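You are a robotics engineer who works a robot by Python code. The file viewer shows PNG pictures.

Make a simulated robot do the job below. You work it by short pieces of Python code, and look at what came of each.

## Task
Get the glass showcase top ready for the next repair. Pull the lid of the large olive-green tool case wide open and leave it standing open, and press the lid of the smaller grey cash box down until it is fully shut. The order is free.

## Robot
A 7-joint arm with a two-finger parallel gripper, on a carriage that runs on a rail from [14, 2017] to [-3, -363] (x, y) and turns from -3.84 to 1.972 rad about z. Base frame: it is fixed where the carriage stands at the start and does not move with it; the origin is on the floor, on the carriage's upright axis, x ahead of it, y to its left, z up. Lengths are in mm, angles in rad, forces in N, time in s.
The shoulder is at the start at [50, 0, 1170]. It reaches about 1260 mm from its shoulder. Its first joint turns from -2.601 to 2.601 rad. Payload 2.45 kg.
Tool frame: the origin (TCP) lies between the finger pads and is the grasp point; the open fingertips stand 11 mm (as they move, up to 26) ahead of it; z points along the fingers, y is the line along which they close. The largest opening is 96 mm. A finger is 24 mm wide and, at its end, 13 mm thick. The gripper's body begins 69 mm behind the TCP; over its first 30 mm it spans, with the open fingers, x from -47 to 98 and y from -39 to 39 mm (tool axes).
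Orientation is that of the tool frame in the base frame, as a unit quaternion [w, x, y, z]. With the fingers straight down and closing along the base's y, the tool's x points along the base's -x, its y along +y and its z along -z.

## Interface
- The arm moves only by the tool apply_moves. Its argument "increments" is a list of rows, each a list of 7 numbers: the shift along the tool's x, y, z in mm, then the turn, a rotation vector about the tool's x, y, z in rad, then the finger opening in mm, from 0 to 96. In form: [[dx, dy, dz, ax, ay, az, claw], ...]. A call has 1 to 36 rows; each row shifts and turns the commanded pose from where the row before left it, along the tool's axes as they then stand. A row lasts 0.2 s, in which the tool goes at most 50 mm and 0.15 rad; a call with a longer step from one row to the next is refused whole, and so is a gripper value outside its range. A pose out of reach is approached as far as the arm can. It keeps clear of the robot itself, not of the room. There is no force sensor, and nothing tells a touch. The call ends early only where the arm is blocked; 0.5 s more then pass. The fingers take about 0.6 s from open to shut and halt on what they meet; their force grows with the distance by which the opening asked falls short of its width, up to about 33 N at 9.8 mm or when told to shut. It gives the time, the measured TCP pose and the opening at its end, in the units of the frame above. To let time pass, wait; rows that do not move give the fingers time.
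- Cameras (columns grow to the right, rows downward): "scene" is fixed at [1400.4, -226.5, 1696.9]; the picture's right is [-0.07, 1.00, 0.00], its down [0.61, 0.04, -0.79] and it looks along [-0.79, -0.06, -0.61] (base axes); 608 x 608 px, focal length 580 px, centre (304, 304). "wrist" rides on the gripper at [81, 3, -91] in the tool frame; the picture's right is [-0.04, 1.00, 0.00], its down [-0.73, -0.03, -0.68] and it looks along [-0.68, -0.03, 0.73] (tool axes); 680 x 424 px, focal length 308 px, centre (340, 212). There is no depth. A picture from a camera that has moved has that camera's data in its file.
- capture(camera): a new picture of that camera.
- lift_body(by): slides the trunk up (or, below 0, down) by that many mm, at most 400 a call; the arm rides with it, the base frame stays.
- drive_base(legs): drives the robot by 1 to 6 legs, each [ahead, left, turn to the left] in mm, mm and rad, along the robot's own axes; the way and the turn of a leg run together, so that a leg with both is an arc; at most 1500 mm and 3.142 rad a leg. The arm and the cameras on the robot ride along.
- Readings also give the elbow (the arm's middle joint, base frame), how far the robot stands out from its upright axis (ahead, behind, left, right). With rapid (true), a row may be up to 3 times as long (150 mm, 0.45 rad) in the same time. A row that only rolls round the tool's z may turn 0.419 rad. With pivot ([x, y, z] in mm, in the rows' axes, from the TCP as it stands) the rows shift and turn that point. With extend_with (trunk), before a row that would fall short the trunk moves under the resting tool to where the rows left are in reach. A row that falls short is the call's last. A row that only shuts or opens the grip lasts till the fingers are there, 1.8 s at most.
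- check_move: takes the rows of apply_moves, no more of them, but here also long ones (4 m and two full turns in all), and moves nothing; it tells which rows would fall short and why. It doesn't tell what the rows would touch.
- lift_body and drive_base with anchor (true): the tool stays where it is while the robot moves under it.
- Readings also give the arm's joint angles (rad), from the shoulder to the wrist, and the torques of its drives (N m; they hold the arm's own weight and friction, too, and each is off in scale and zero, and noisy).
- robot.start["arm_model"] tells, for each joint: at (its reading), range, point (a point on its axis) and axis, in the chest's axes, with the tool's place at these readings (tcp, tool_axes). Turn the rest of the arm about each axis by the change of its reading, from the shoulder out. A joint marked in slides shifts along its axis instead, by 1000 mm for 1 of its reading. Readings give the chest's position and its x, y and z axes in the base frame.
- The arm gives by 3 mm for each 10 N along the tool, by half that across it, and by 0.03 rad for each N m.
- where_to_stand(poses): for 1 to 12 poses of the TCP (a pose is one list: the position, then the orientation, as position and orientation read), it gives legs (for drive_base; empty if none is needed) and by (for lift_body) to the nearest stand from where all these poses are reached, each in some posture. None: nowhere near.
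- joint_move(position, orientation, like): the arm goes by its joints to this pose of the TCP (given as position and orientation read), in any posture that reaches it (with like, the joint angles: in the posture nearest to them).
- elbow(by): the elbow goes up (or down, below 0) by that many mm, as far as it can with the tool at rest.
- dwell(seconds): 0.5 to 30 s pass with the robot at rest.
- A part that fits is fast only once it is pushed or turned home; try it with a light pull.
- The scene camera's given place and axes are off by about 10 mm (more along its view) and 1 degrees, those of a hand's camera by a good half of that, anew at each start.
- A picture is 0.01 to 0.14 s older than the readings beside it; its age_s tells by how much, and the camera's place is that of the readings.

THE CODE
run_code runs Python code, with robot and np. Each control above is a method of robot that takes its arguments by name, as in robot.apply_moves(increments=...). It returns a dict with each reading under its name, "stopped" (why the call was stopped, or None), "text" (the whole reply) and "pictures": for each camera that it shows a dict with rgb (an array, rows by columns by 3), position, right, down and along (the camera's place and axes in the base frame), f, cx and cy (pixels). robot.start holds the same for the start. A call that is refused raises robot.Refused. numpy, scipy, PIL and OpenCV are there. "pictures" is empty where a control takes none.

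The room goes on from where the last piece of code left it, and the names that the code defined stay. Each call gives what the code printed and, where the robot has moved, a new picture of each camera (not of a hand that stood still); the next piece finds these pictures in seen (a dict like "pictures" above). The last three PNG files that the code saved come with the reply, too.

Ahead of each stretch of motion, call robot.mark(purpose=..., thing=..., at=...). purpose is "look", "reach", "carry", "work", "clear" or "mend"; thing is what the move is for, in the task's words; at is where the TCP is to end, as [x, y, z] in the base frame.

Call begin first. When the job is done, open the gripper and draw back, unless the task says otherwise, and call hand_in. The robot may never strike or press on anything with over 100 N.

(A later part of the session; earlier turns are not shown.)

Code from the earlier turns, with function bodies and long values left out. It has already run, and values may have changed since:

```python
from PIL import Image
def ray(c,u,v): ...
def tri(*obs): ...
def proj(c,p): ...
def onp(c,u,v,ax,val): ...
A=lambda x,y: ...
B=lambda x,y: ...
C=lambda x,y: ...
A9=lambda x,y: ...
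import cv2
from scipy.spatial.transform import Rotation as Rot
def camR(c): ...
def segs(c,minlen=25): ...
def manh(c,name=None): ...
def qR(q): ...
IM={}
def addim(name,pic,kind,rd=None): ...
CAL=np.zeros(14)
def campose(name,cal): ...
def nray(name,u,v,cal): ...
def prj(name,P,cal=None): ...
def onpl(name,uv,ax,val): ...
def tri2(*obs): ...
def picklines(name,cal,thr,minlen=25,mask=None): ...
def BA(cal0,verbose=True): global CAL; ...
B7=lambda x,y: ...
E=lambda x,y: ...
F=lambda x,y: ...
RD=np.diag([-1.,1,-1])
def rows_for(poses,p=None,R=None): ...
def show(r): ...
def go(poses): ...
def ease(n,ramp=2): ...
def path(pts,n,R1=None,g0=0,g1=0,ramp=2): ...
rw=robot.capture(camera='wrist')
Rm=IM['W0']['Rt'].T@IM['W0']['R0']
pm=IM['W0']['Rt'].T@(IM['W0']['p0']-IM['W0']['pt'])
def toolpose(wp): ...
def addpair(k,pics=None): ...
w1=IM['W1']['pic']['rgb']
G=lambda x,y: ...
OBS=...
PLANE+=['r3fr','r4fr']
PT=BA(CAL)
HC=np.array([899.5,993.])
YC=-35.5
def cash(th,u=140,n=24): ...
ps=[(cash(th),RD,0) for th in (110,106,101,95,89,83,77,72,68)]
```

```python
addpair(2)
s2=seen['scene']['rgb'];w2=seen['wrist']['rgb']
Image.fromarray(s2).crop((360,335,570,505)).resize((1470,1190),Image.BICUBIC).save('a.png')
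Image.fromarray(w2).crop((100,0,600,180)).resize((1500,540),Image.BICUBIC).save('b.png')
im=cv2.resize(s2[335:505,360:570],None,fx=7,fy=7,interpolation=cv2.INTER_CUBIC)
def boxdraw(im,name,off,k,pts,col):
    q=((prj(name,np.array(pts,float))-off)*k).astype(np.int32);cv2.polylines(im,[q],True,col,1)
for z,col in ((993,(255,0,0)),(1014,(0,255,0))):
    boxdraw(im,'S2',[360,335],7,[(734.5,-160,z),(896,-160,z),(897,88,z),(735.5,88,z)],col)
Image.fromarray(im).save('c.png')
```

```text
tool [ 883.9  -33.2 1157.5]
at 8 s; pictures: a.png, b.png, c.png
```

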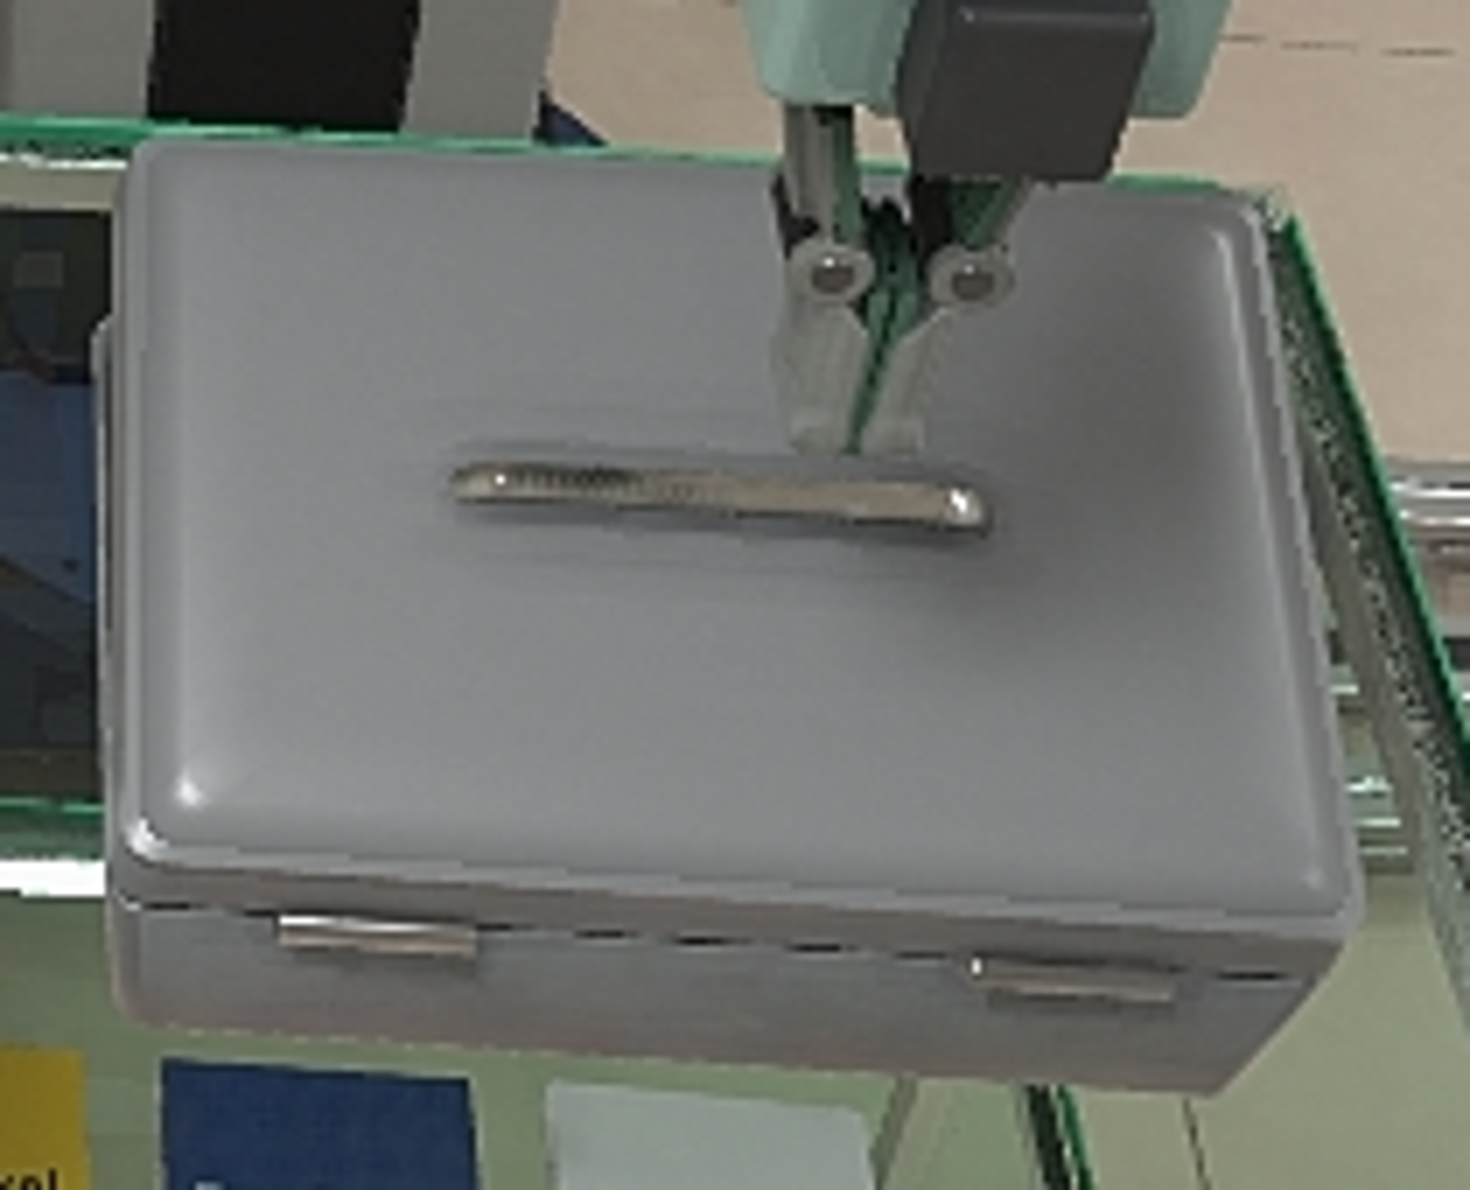

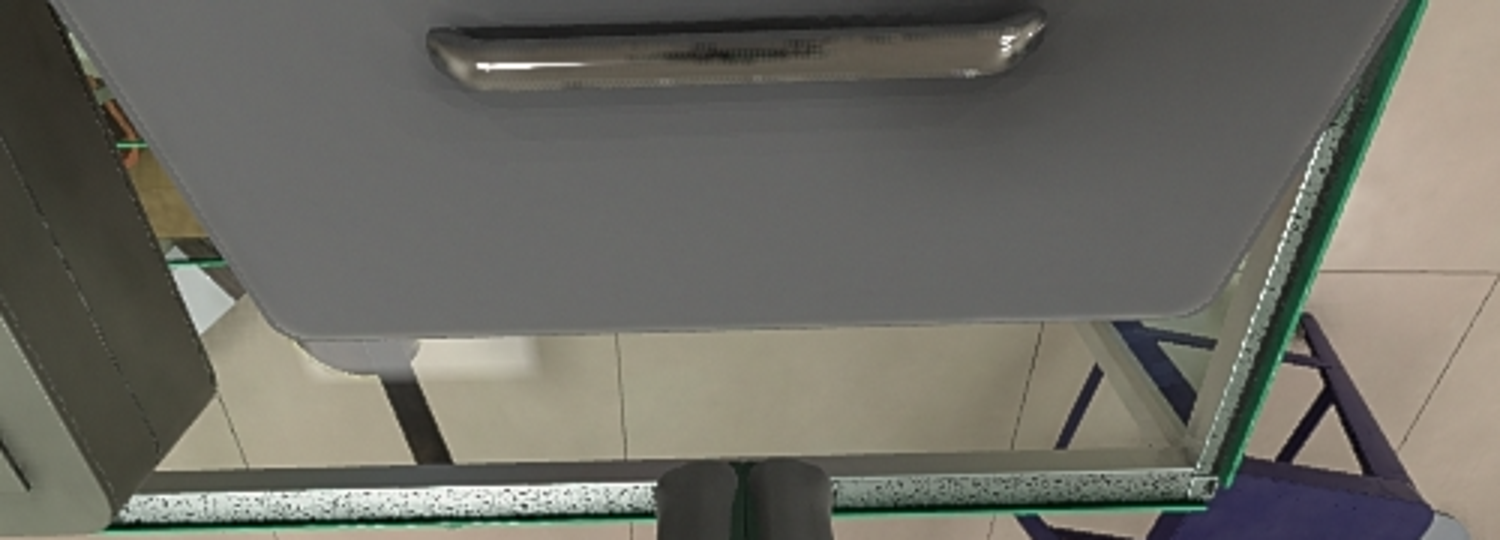

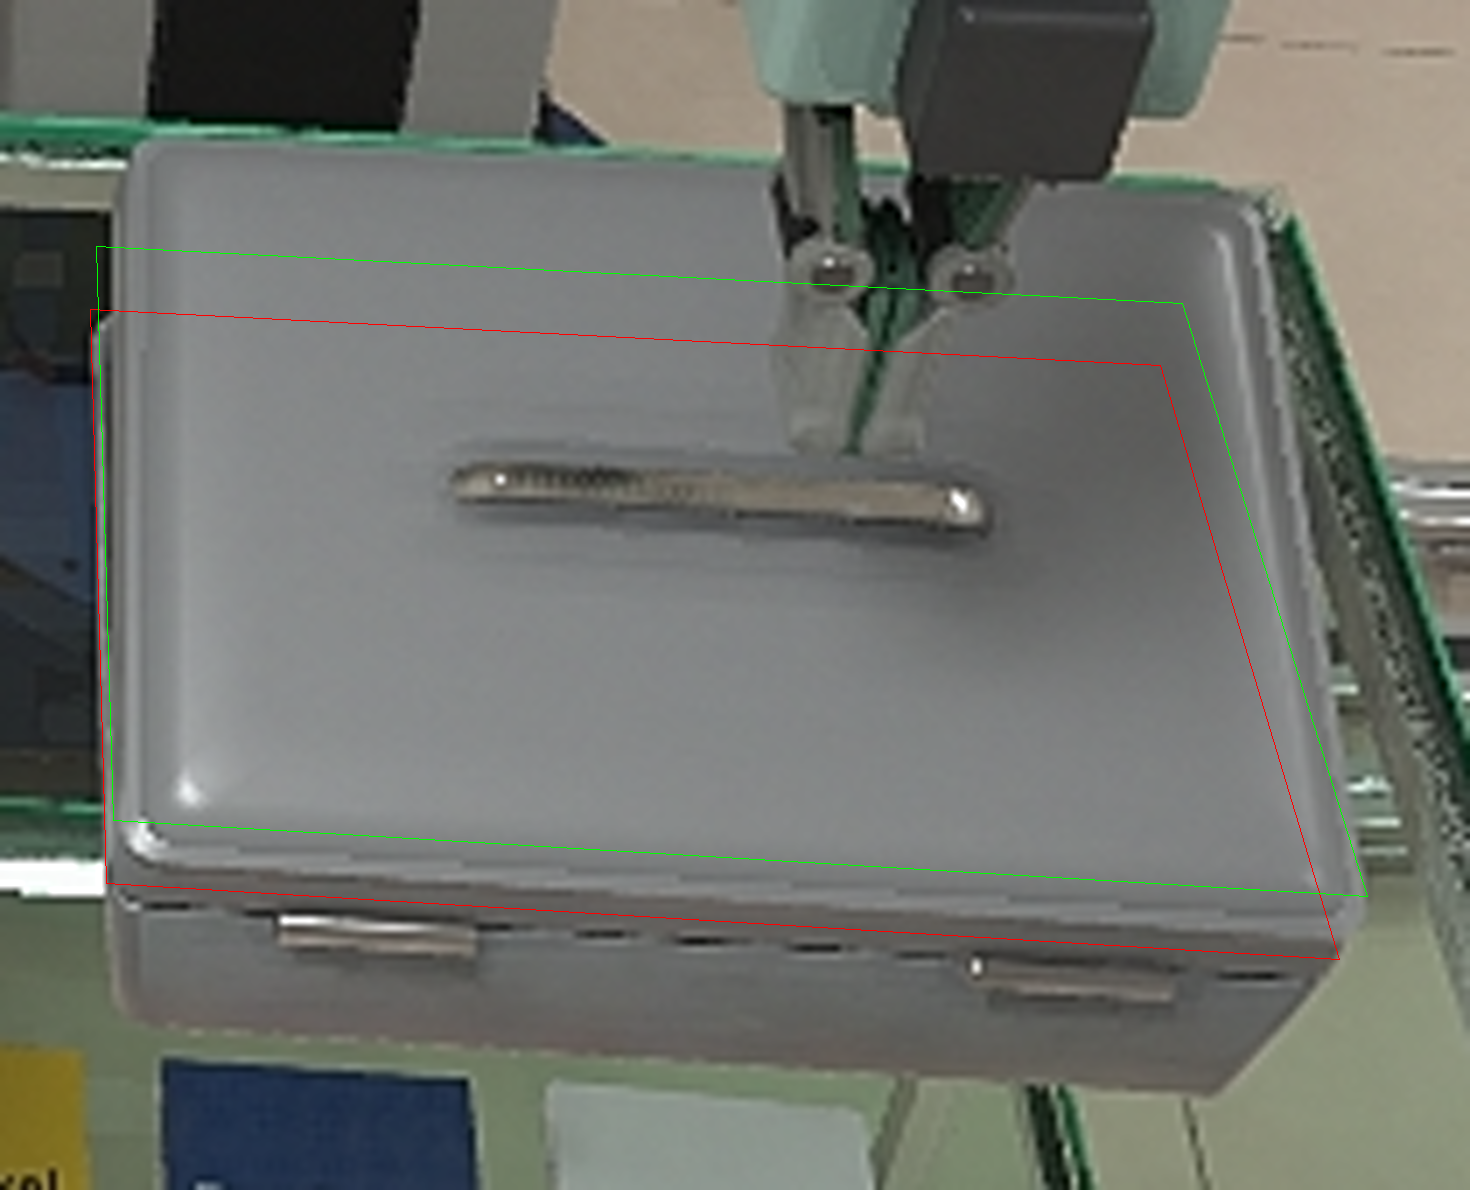

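```python
c_=robot.capture(camera='scene')['pictures']['scene'];cw=robot.capture(camera='wrist')['pictures']['wrist']
print(toolpose(cw)[0],cw['age_s'])
print(np.abs(c_['rgb'][335:505,360:570].astype(float)-s2[335:505,360:570]).mean())
Image.fromarray(c_['rgb']).crop((360,335,570,505)).resize((1050,850),Image.BICUBIC).save('a.png')
K=lambda x,y:np.array((360+x/7,335+y/7));Wb=lambda x,y:np.array((100+x/3,y/3))
print('free edge R',onpl('S2',K(1262,192),1,88))
print('hinge barrels',onpl('S2',K(283,932),1,-124.9),onpl('S2',K(1172,985),1,53.2))
print('hingeL0',tri2(('S2',K(280,930)),('W1',G(218,250))),'hingeR1',tri2(('S2',K(1173,986)),('W1',G(875,231))))
print('handle L',tri2(('S2',K(455,482)),('W2',Wb(432,42))),'R',tri2(('S2',K(985,515)),('W2',Wb(1043,20))))
print('hinge-side top corner R',tri2(('S2',K(1358,912)),('W2',Wb(1205,308))),'L',tri2(('S2',K(135,850)),('W2',Wb(283,330))))
```

```text
[ 883.8  -33.2 1157.5] 0.028
8.294901960784314
free edge R [ 753.9   88.  1068.3]
hinge barrels [ 907.9 -124.9  996.6] [905.   53.2 992.3]
hingeL0 (array([ 900.6, -124.1,  987. ]), [0.0, 0.0]) hingeR1 (array([901.8,  55.7, 987.9]), [0.4, 0.6])
handle L (array([ 833.2,  -89. , 1049.4]), [1.2, 3.4]) R (array([ 834.1,   19.9, 1050.3]), [1.7, 4.5])
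hinge-side top corner R (array([ 903.3,   84.2, 1017.7]), [0.5, 0.9]) L (array([ 902.4, -154.5, 1012.2]), [1.1, 2.1])
at 8 s; pictures: a.png
```

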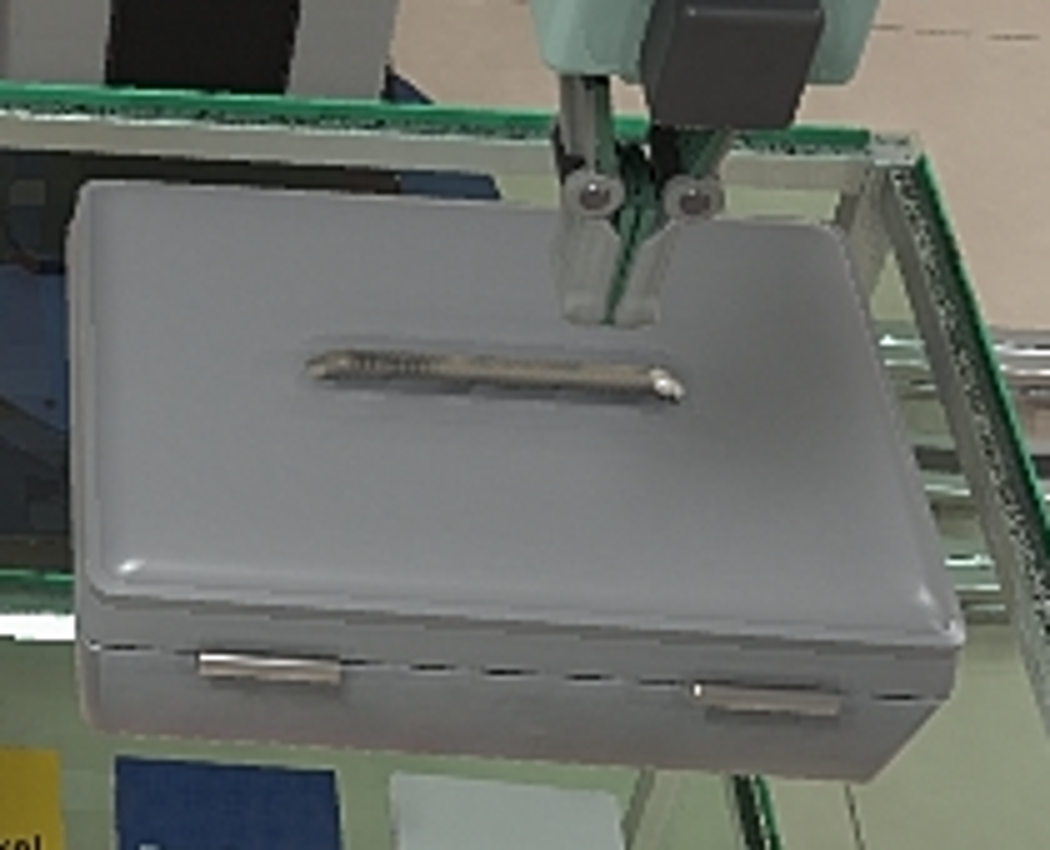

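```python
c_=robot.capture(camera='scene')['pictures']['scene'];cw=robot.capture(camera='wrist')['pictures']['wrist']
addpair(3,{'scene':c_,'wrist':cw})
im=cv2.resize(c_['rgb'][335:505,360:570],None,fx=7,fy=7,interpolation=cv2.INTER_CUBIC)
Image.fromarray(im).save('a.png')
Image.fromarray(cw['rgb']).crop((100,0,600,180)).resize((1500,540),Image.BICUBIC).save('b.png')
```

```text
tool [ 883.8  -33.2 1157.5]
at 8 s; pictures: a.png, b.png
```

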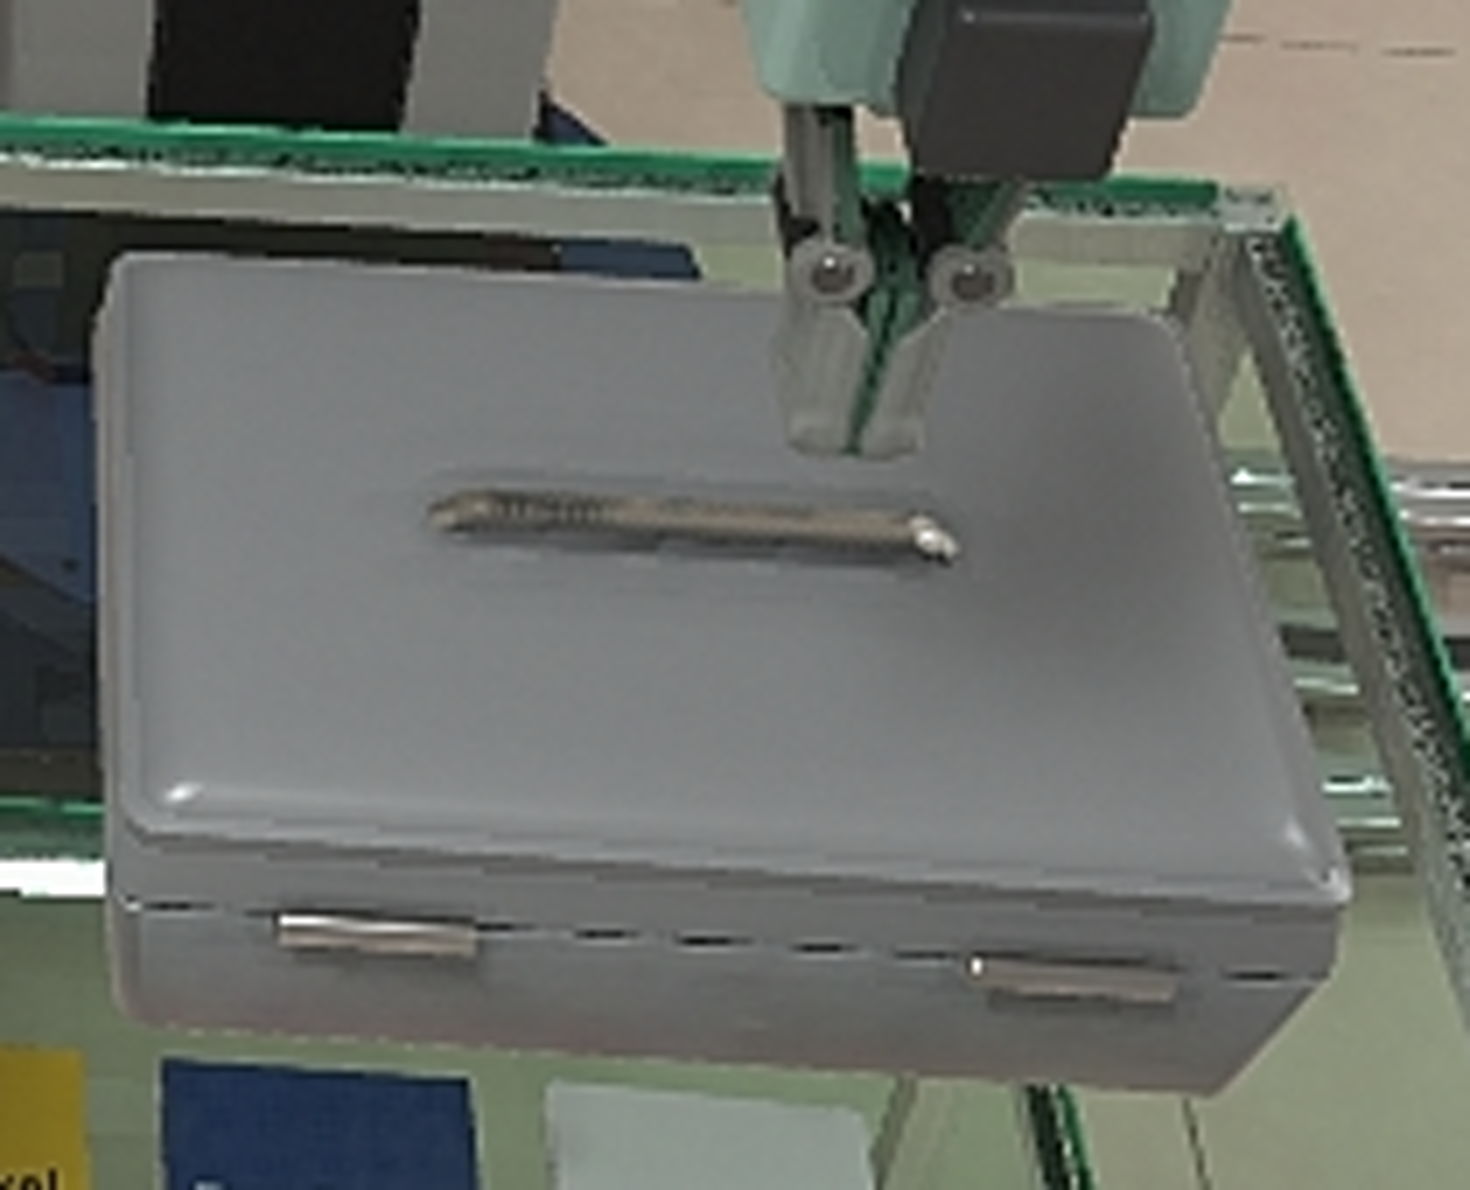

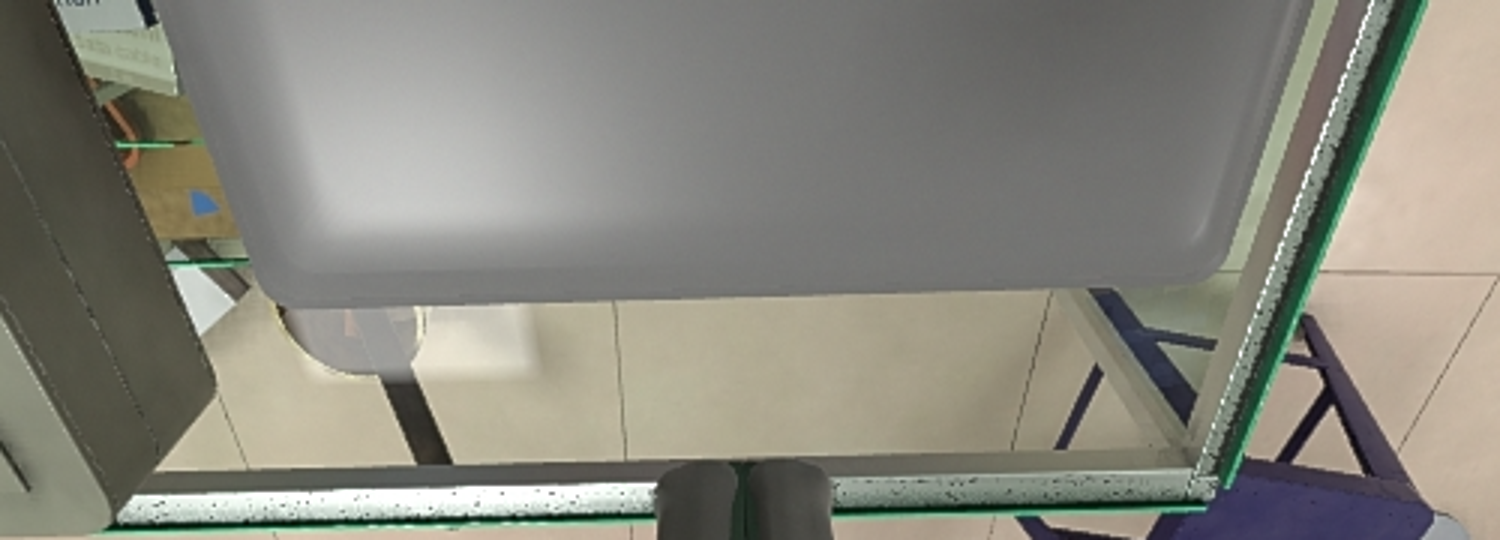

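```python
def intool(name,uv,ax,val):
    p,d=nray(name,uv[0],uv[1],CAL);Rt,pt=IM[name]['Rt'],IM[name]['pt'];p=Rt.T@(p-pt);d=Rt.T@d;return p+d*(val-p[ax])/d[ax]
tipz=intool('W3',Wb(742,462),0,11.7)[2];print('tip',intool('W3',Wb(742,462),0,11.7))
cr=tri2(('S3',K(1350,893)),('W3',Wb(1215,275)));cl=tri2(('S3',K(130,825)),('W3',Wb(262,298)));print(cr,cl)
print('front edge',onpl('S3',K(500,268),0,734.5))
ztop=1013.5
ps=path([(815,YC,1122),(770,YC,1070),(764,YC,ztop+tipz+8)],8,RD,0,0)
ps+=[(np.array((764,YC,ztop+tipz+d)),RD,0) for d in (4,1,-2,-4.5,-4.5)]
robot.mark(purpose='work',thing='lid of the grey cash box',at=ps[-1][0].tolist())
r4=go(ps)
```

```text
tip [11.7 -0.2 25.6]
(array([ 896.1,   85.6, 1014.1]), [0.6, 1.2]) (array([ 894.5, -156.3, 1010.7]), [0.2, 0.3])
front edge [ 734.5  -66.8 1013.6]
stopped None
time 10.7
position [765.0, -34.1, 1045.1]
orientation [0.002, 0.002, 1.0, 0.001]
finger_gap 0.2
joint angles [0.049, 1.696, 0.131, 0.131, 0.003, -1.693, -0.045]
joint torques [2.66, 10.56, -0.26, -2.02, -0.36, -0.43, -0.4]
robot x, y, heading [1.6, 0.3, 0.002]
chest position [-1.3, -0.1, 1171.4]
cmd [ 764.   -35.5 1034.6] err [ 1.   1.4 10.5] roterr deg [ 0.1 -0.2 -0.2]
at 11 s; pictures: scene, wrist
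```

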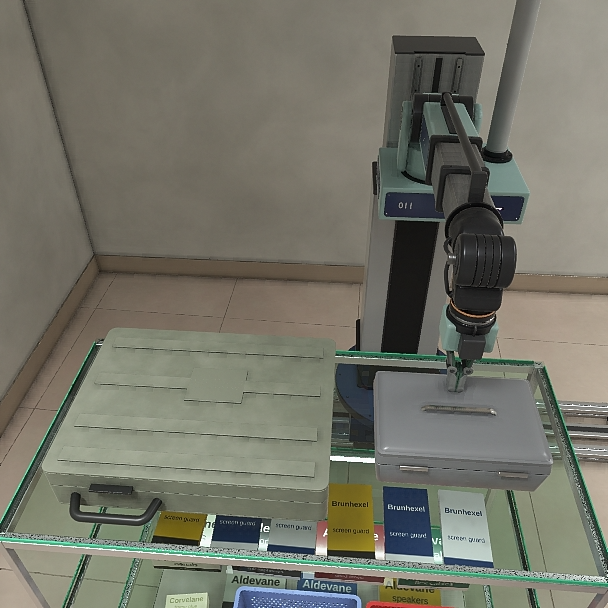

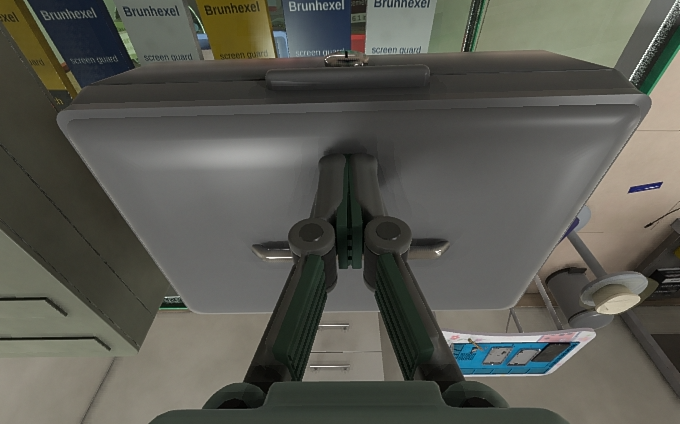

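```python
addpair(4)
Image.fromarray(seen['wrist']['rgb']).crop((40,30,360,140)).resize((1600,550),Image.BICUBIC).point(lambda v:min(255,v*1.8)).save('a.png')
Image.fromarray(seen['wrist']['rgb']).crop((340,30,660,140)).resize((1600,550),Image.BICUBIC).point(lambda v:min(255,v*1.8)).save('b.png')
Image.fromarray(seen['scene']['rgb']).crop((360,335,570,505)).resize((1470,1190),Image.BICUBIC).save('c.png')
```

```text
tool [ 766.7  -33.6 1043.2]
at 11 s; pictures: a.png, b.png, c.png
```

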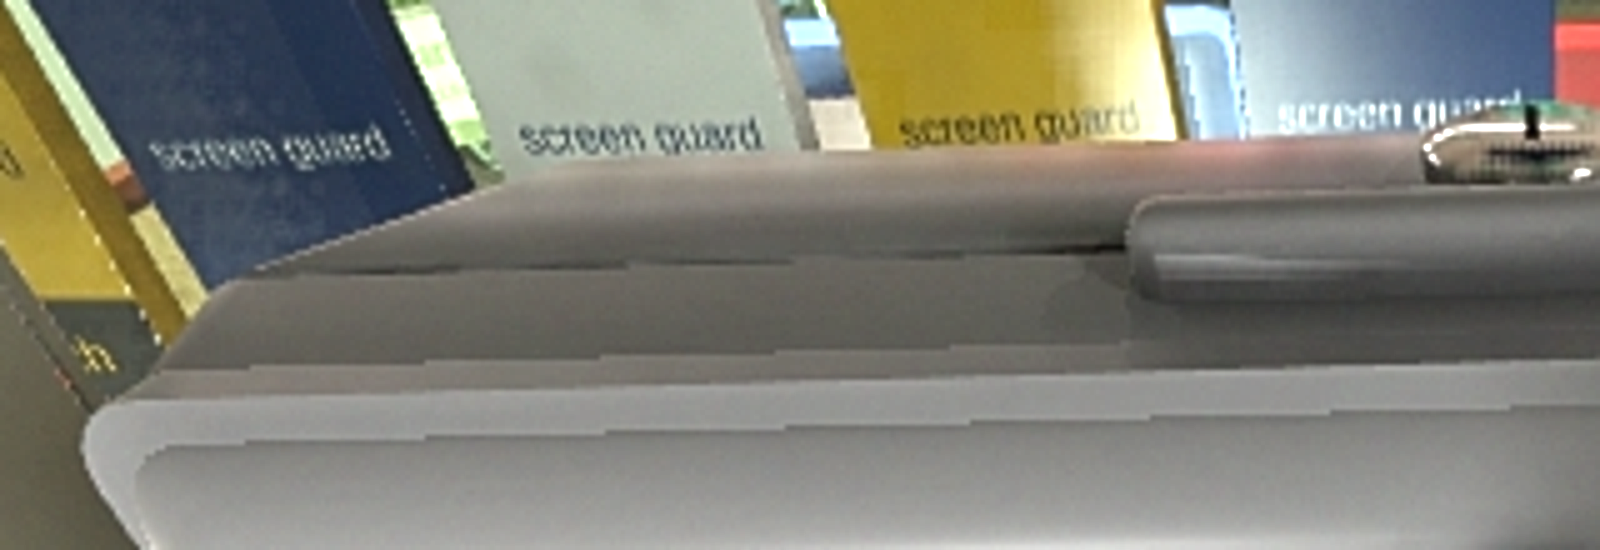

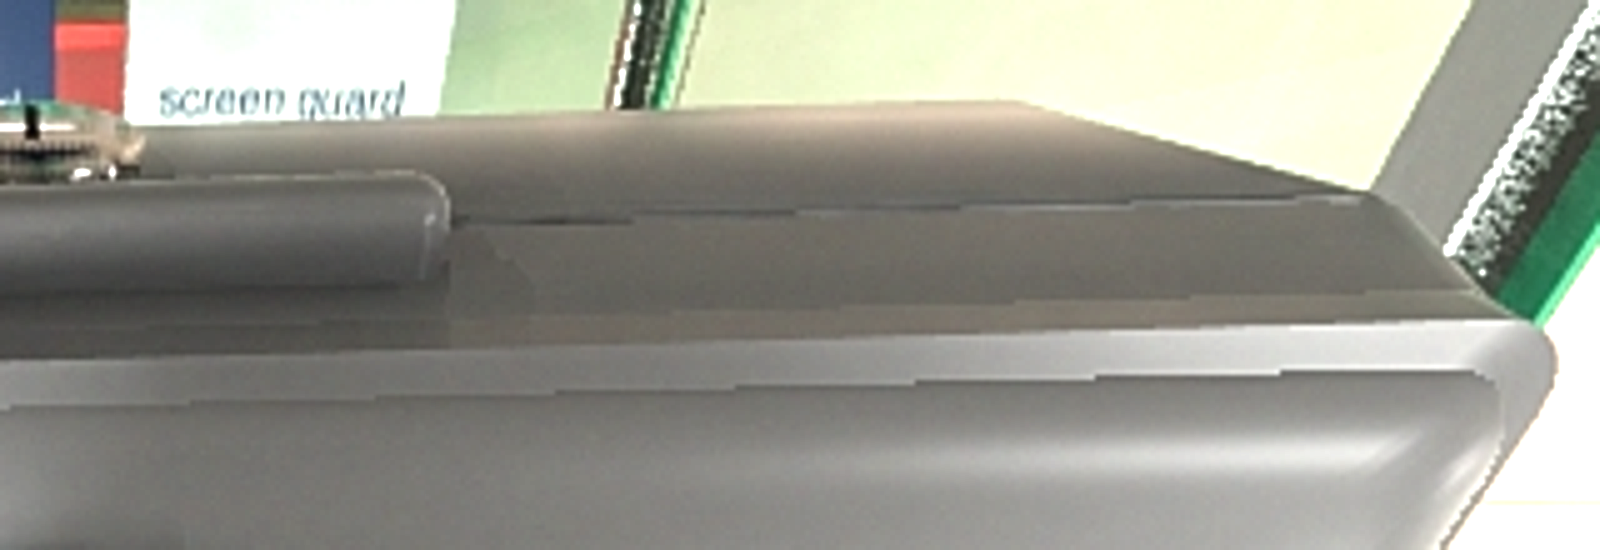

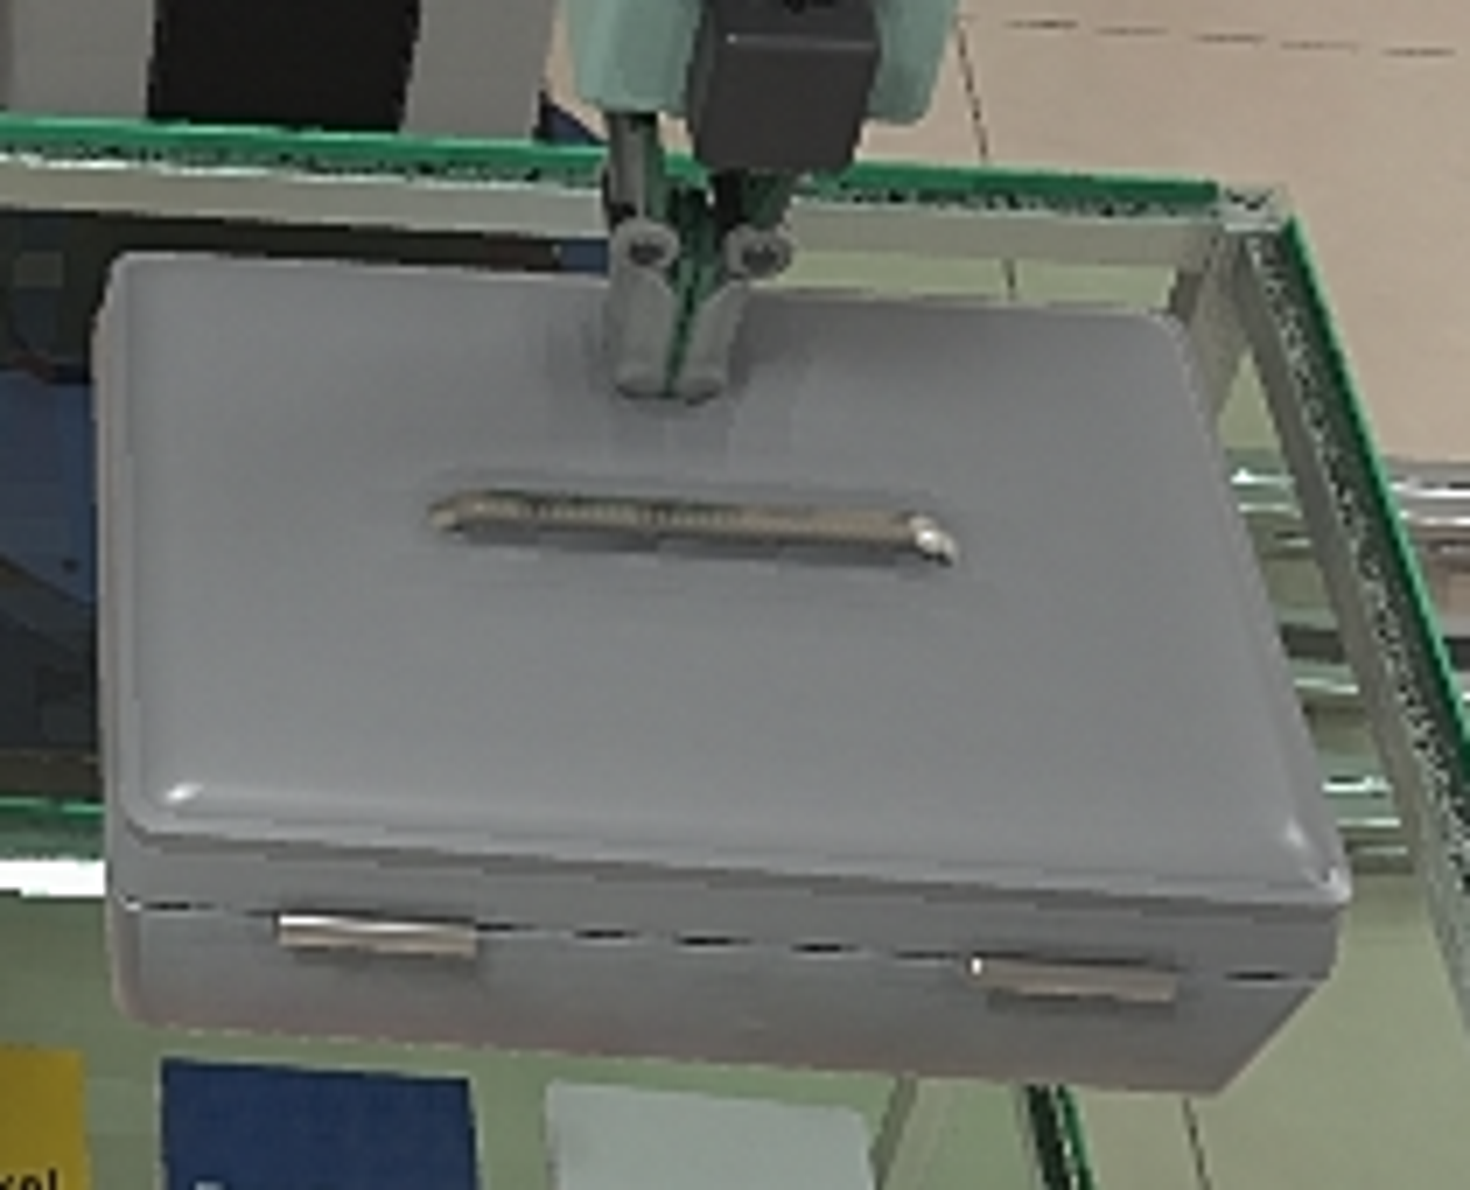

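```python
robot.mark(purpose='clear',thing='lid of the grey cash box',at=[775,-52,1085])
ps=path([(768,-42,1072),(850,-190,1100),(990,-416,1078)],14,RD,0,80)
ps=[(p_,R_,0 if i<2 else g) for i,(p_,R_,g) in enumerate(ps)]
for p_,_,g in ps: print(p_,round(g))
print(robot.check_move(increments=rows_for(ps))['text'])
```

```text
[ 764.9  -36.9 1048. ] 0
[ 768.5  -42.8 1074.1] 0
[ 783.   -69.1 1099.9] 13
[ 802.2 -104.1 1107. ] 20
[ 821.7 -139.6 1106.1] 27
[ 841.4 -174.9 1102. ] 33
[ 861.4 -209.9 1097.4] 40
[ 881.9 -244.8 1093.1] 47
[ 902.8 -279.4 1089.3] 53
[ 924.1 -313.8 1086. ] 60
[ 945.8 -348.  1083.1] 67
[ 967.8 -382.1 1080.4] 73
[ 982.6 -404.7 1078.8] 78
[ 990. -416. 1078.] 80
every row is in reach
at 11 s; pictures: scene, wrist
```

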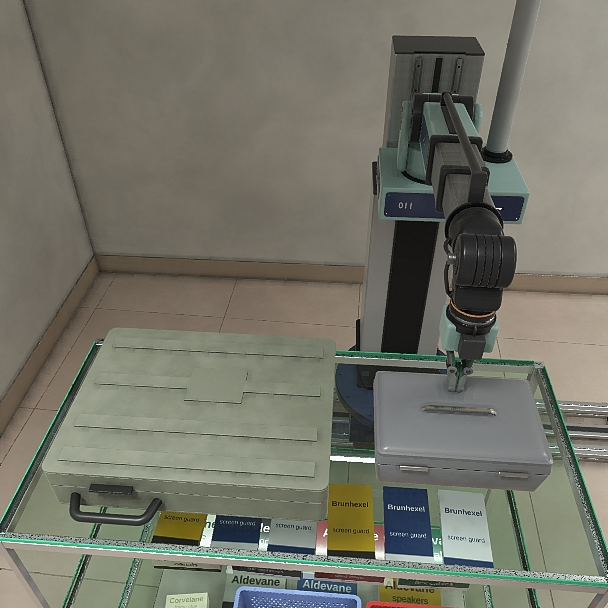

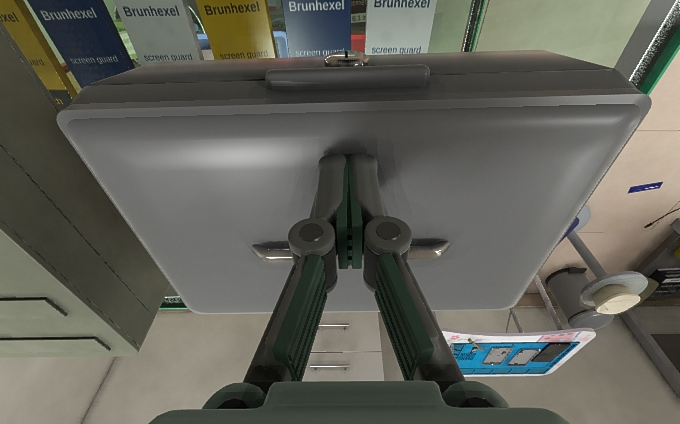

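```python
robot.mark(purpose='reach',thing='lid of the olive-green tool case',at=[990,-522,1078])
r5=go(ps)
if r5['stopped'] is None:
    r6=robot.drive_base(legs=[[0,-106,0]]);show(r6);print(r6['text'])
```

```text
stopped None
time 14.1
position [988.6, -414.7, 1078.3]
orientation [0.001, 0.001, 1.0, 0.001]
finger_gap 80.6
joint angles [0.417, 1.693, 0.286, 0.286, 0.003, -1.691, -0.415]
joint torques [1.1, 35.87, 5.72, 3.84, 0.08, -0.04, -0.49]
robot x, y, heading [1.6, 0.3, 0.002]
chest position [0.5, 0.2, 1170.3]
cmd [ 990. -416. 1078.] err [-1.4  1.3  0.3] roterr deg [ 0.1 -0.1 -0.1]
stopped None
time 15.5
position [986.1, -524.4, 1079.3]
orientation [-0.001, 0.002, 1.0, 0.003]
finger_gap 80.6
joint angles [0.417, 1.693, 0.288, 0.288, 0.003, -1.695, -0.415]
joint torques [1.2, 35.65, 4.93, 3.91, -0.03, 0.13, -0.38]
robot x, y, heading [-2.3, -107.0, -0.001]
chest position [-0.4, -106.7, 1170.3]
time: 15.5
position: [986.1, -524.4, 1079.3]
orientation: [-0.001, 0.002, 1.0, 0.003]
finger_gap: 80.6
joint angles: [0.417, 1.693, 0.288, 0.288, 0.003, -1.695, -0.415]
joint torques: [1.2, 35.65, 4.93, 3.91, -0.03, 0.13, -0.38]
elbow: [895.7, -485.9, 1283.8]
trunk travel left (down, up): [-675.0, 35.0]
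robot x, y, heading: [-2.3, -107.0, -0.001]
stands out: [1038.0, 267.0, 2334.0, 477.0]
chest position: [-0.4, -106.7, 1170.3]
chest axes: [[1.0, -0.002, 0.0], [0.002, 1.0, 0.0001], [0.0, -0.0001, 1.0]]
at 16 s; pictures: scene, wrist
```

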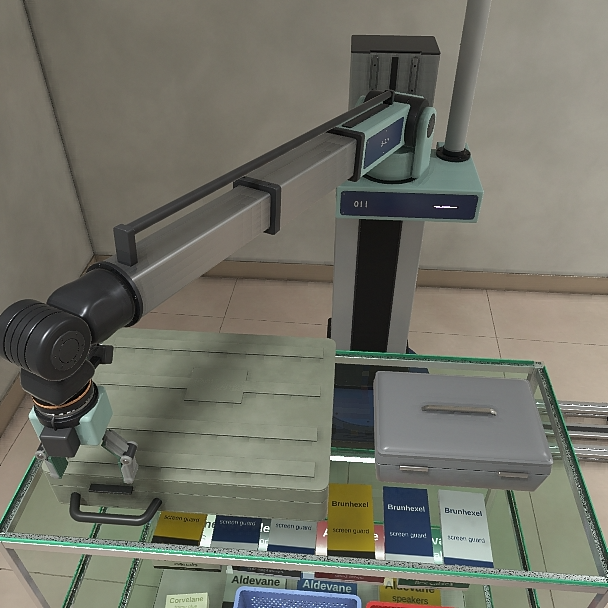

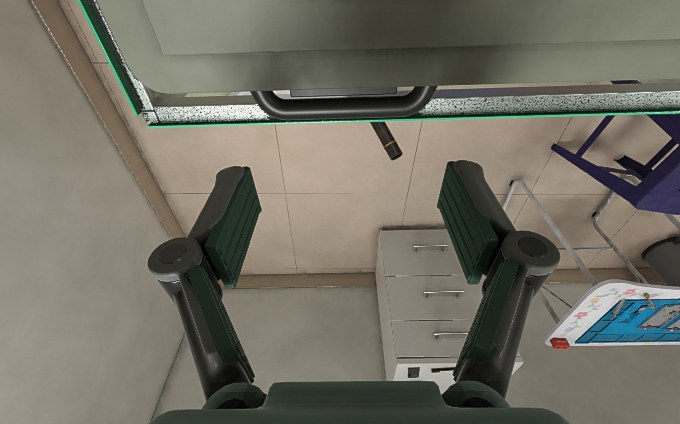

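```python
c_=robot.capture(camera='scene')['pictures']['scene'];cw=robot.capture(camera='wrist')['pictures']['wrist']
addpair(5,{'scene':c_,'wrist':cw})
Image.fromarray(cw['rgb']).crop((240,70,450,130)).resize((1680,480),Image.BICUBIC).point(lambda v:min(255,v*1.6)).save('a.png')
Image.fromarray(cw['rgb']).crop((110,20,530,230)).resize((1680,840),Image.BICUBIC).point(lambda v:min(255,v*1.4)).save('b.png')
Image.fromarray(c_['rgb']).crop((30,420,190,540)).resize((1440,1080),Image.BICUBIC).point(lambda v:min(255,v*1.4)).save('c.png')
print((prj('W5',PT['r4fl'])-[110,20])*4)
```

```text
tool [ 989.5 -524.3 1077.5]
[213.7 116.3]
at 16 s; pictures: a.png, b.png, c.png
```

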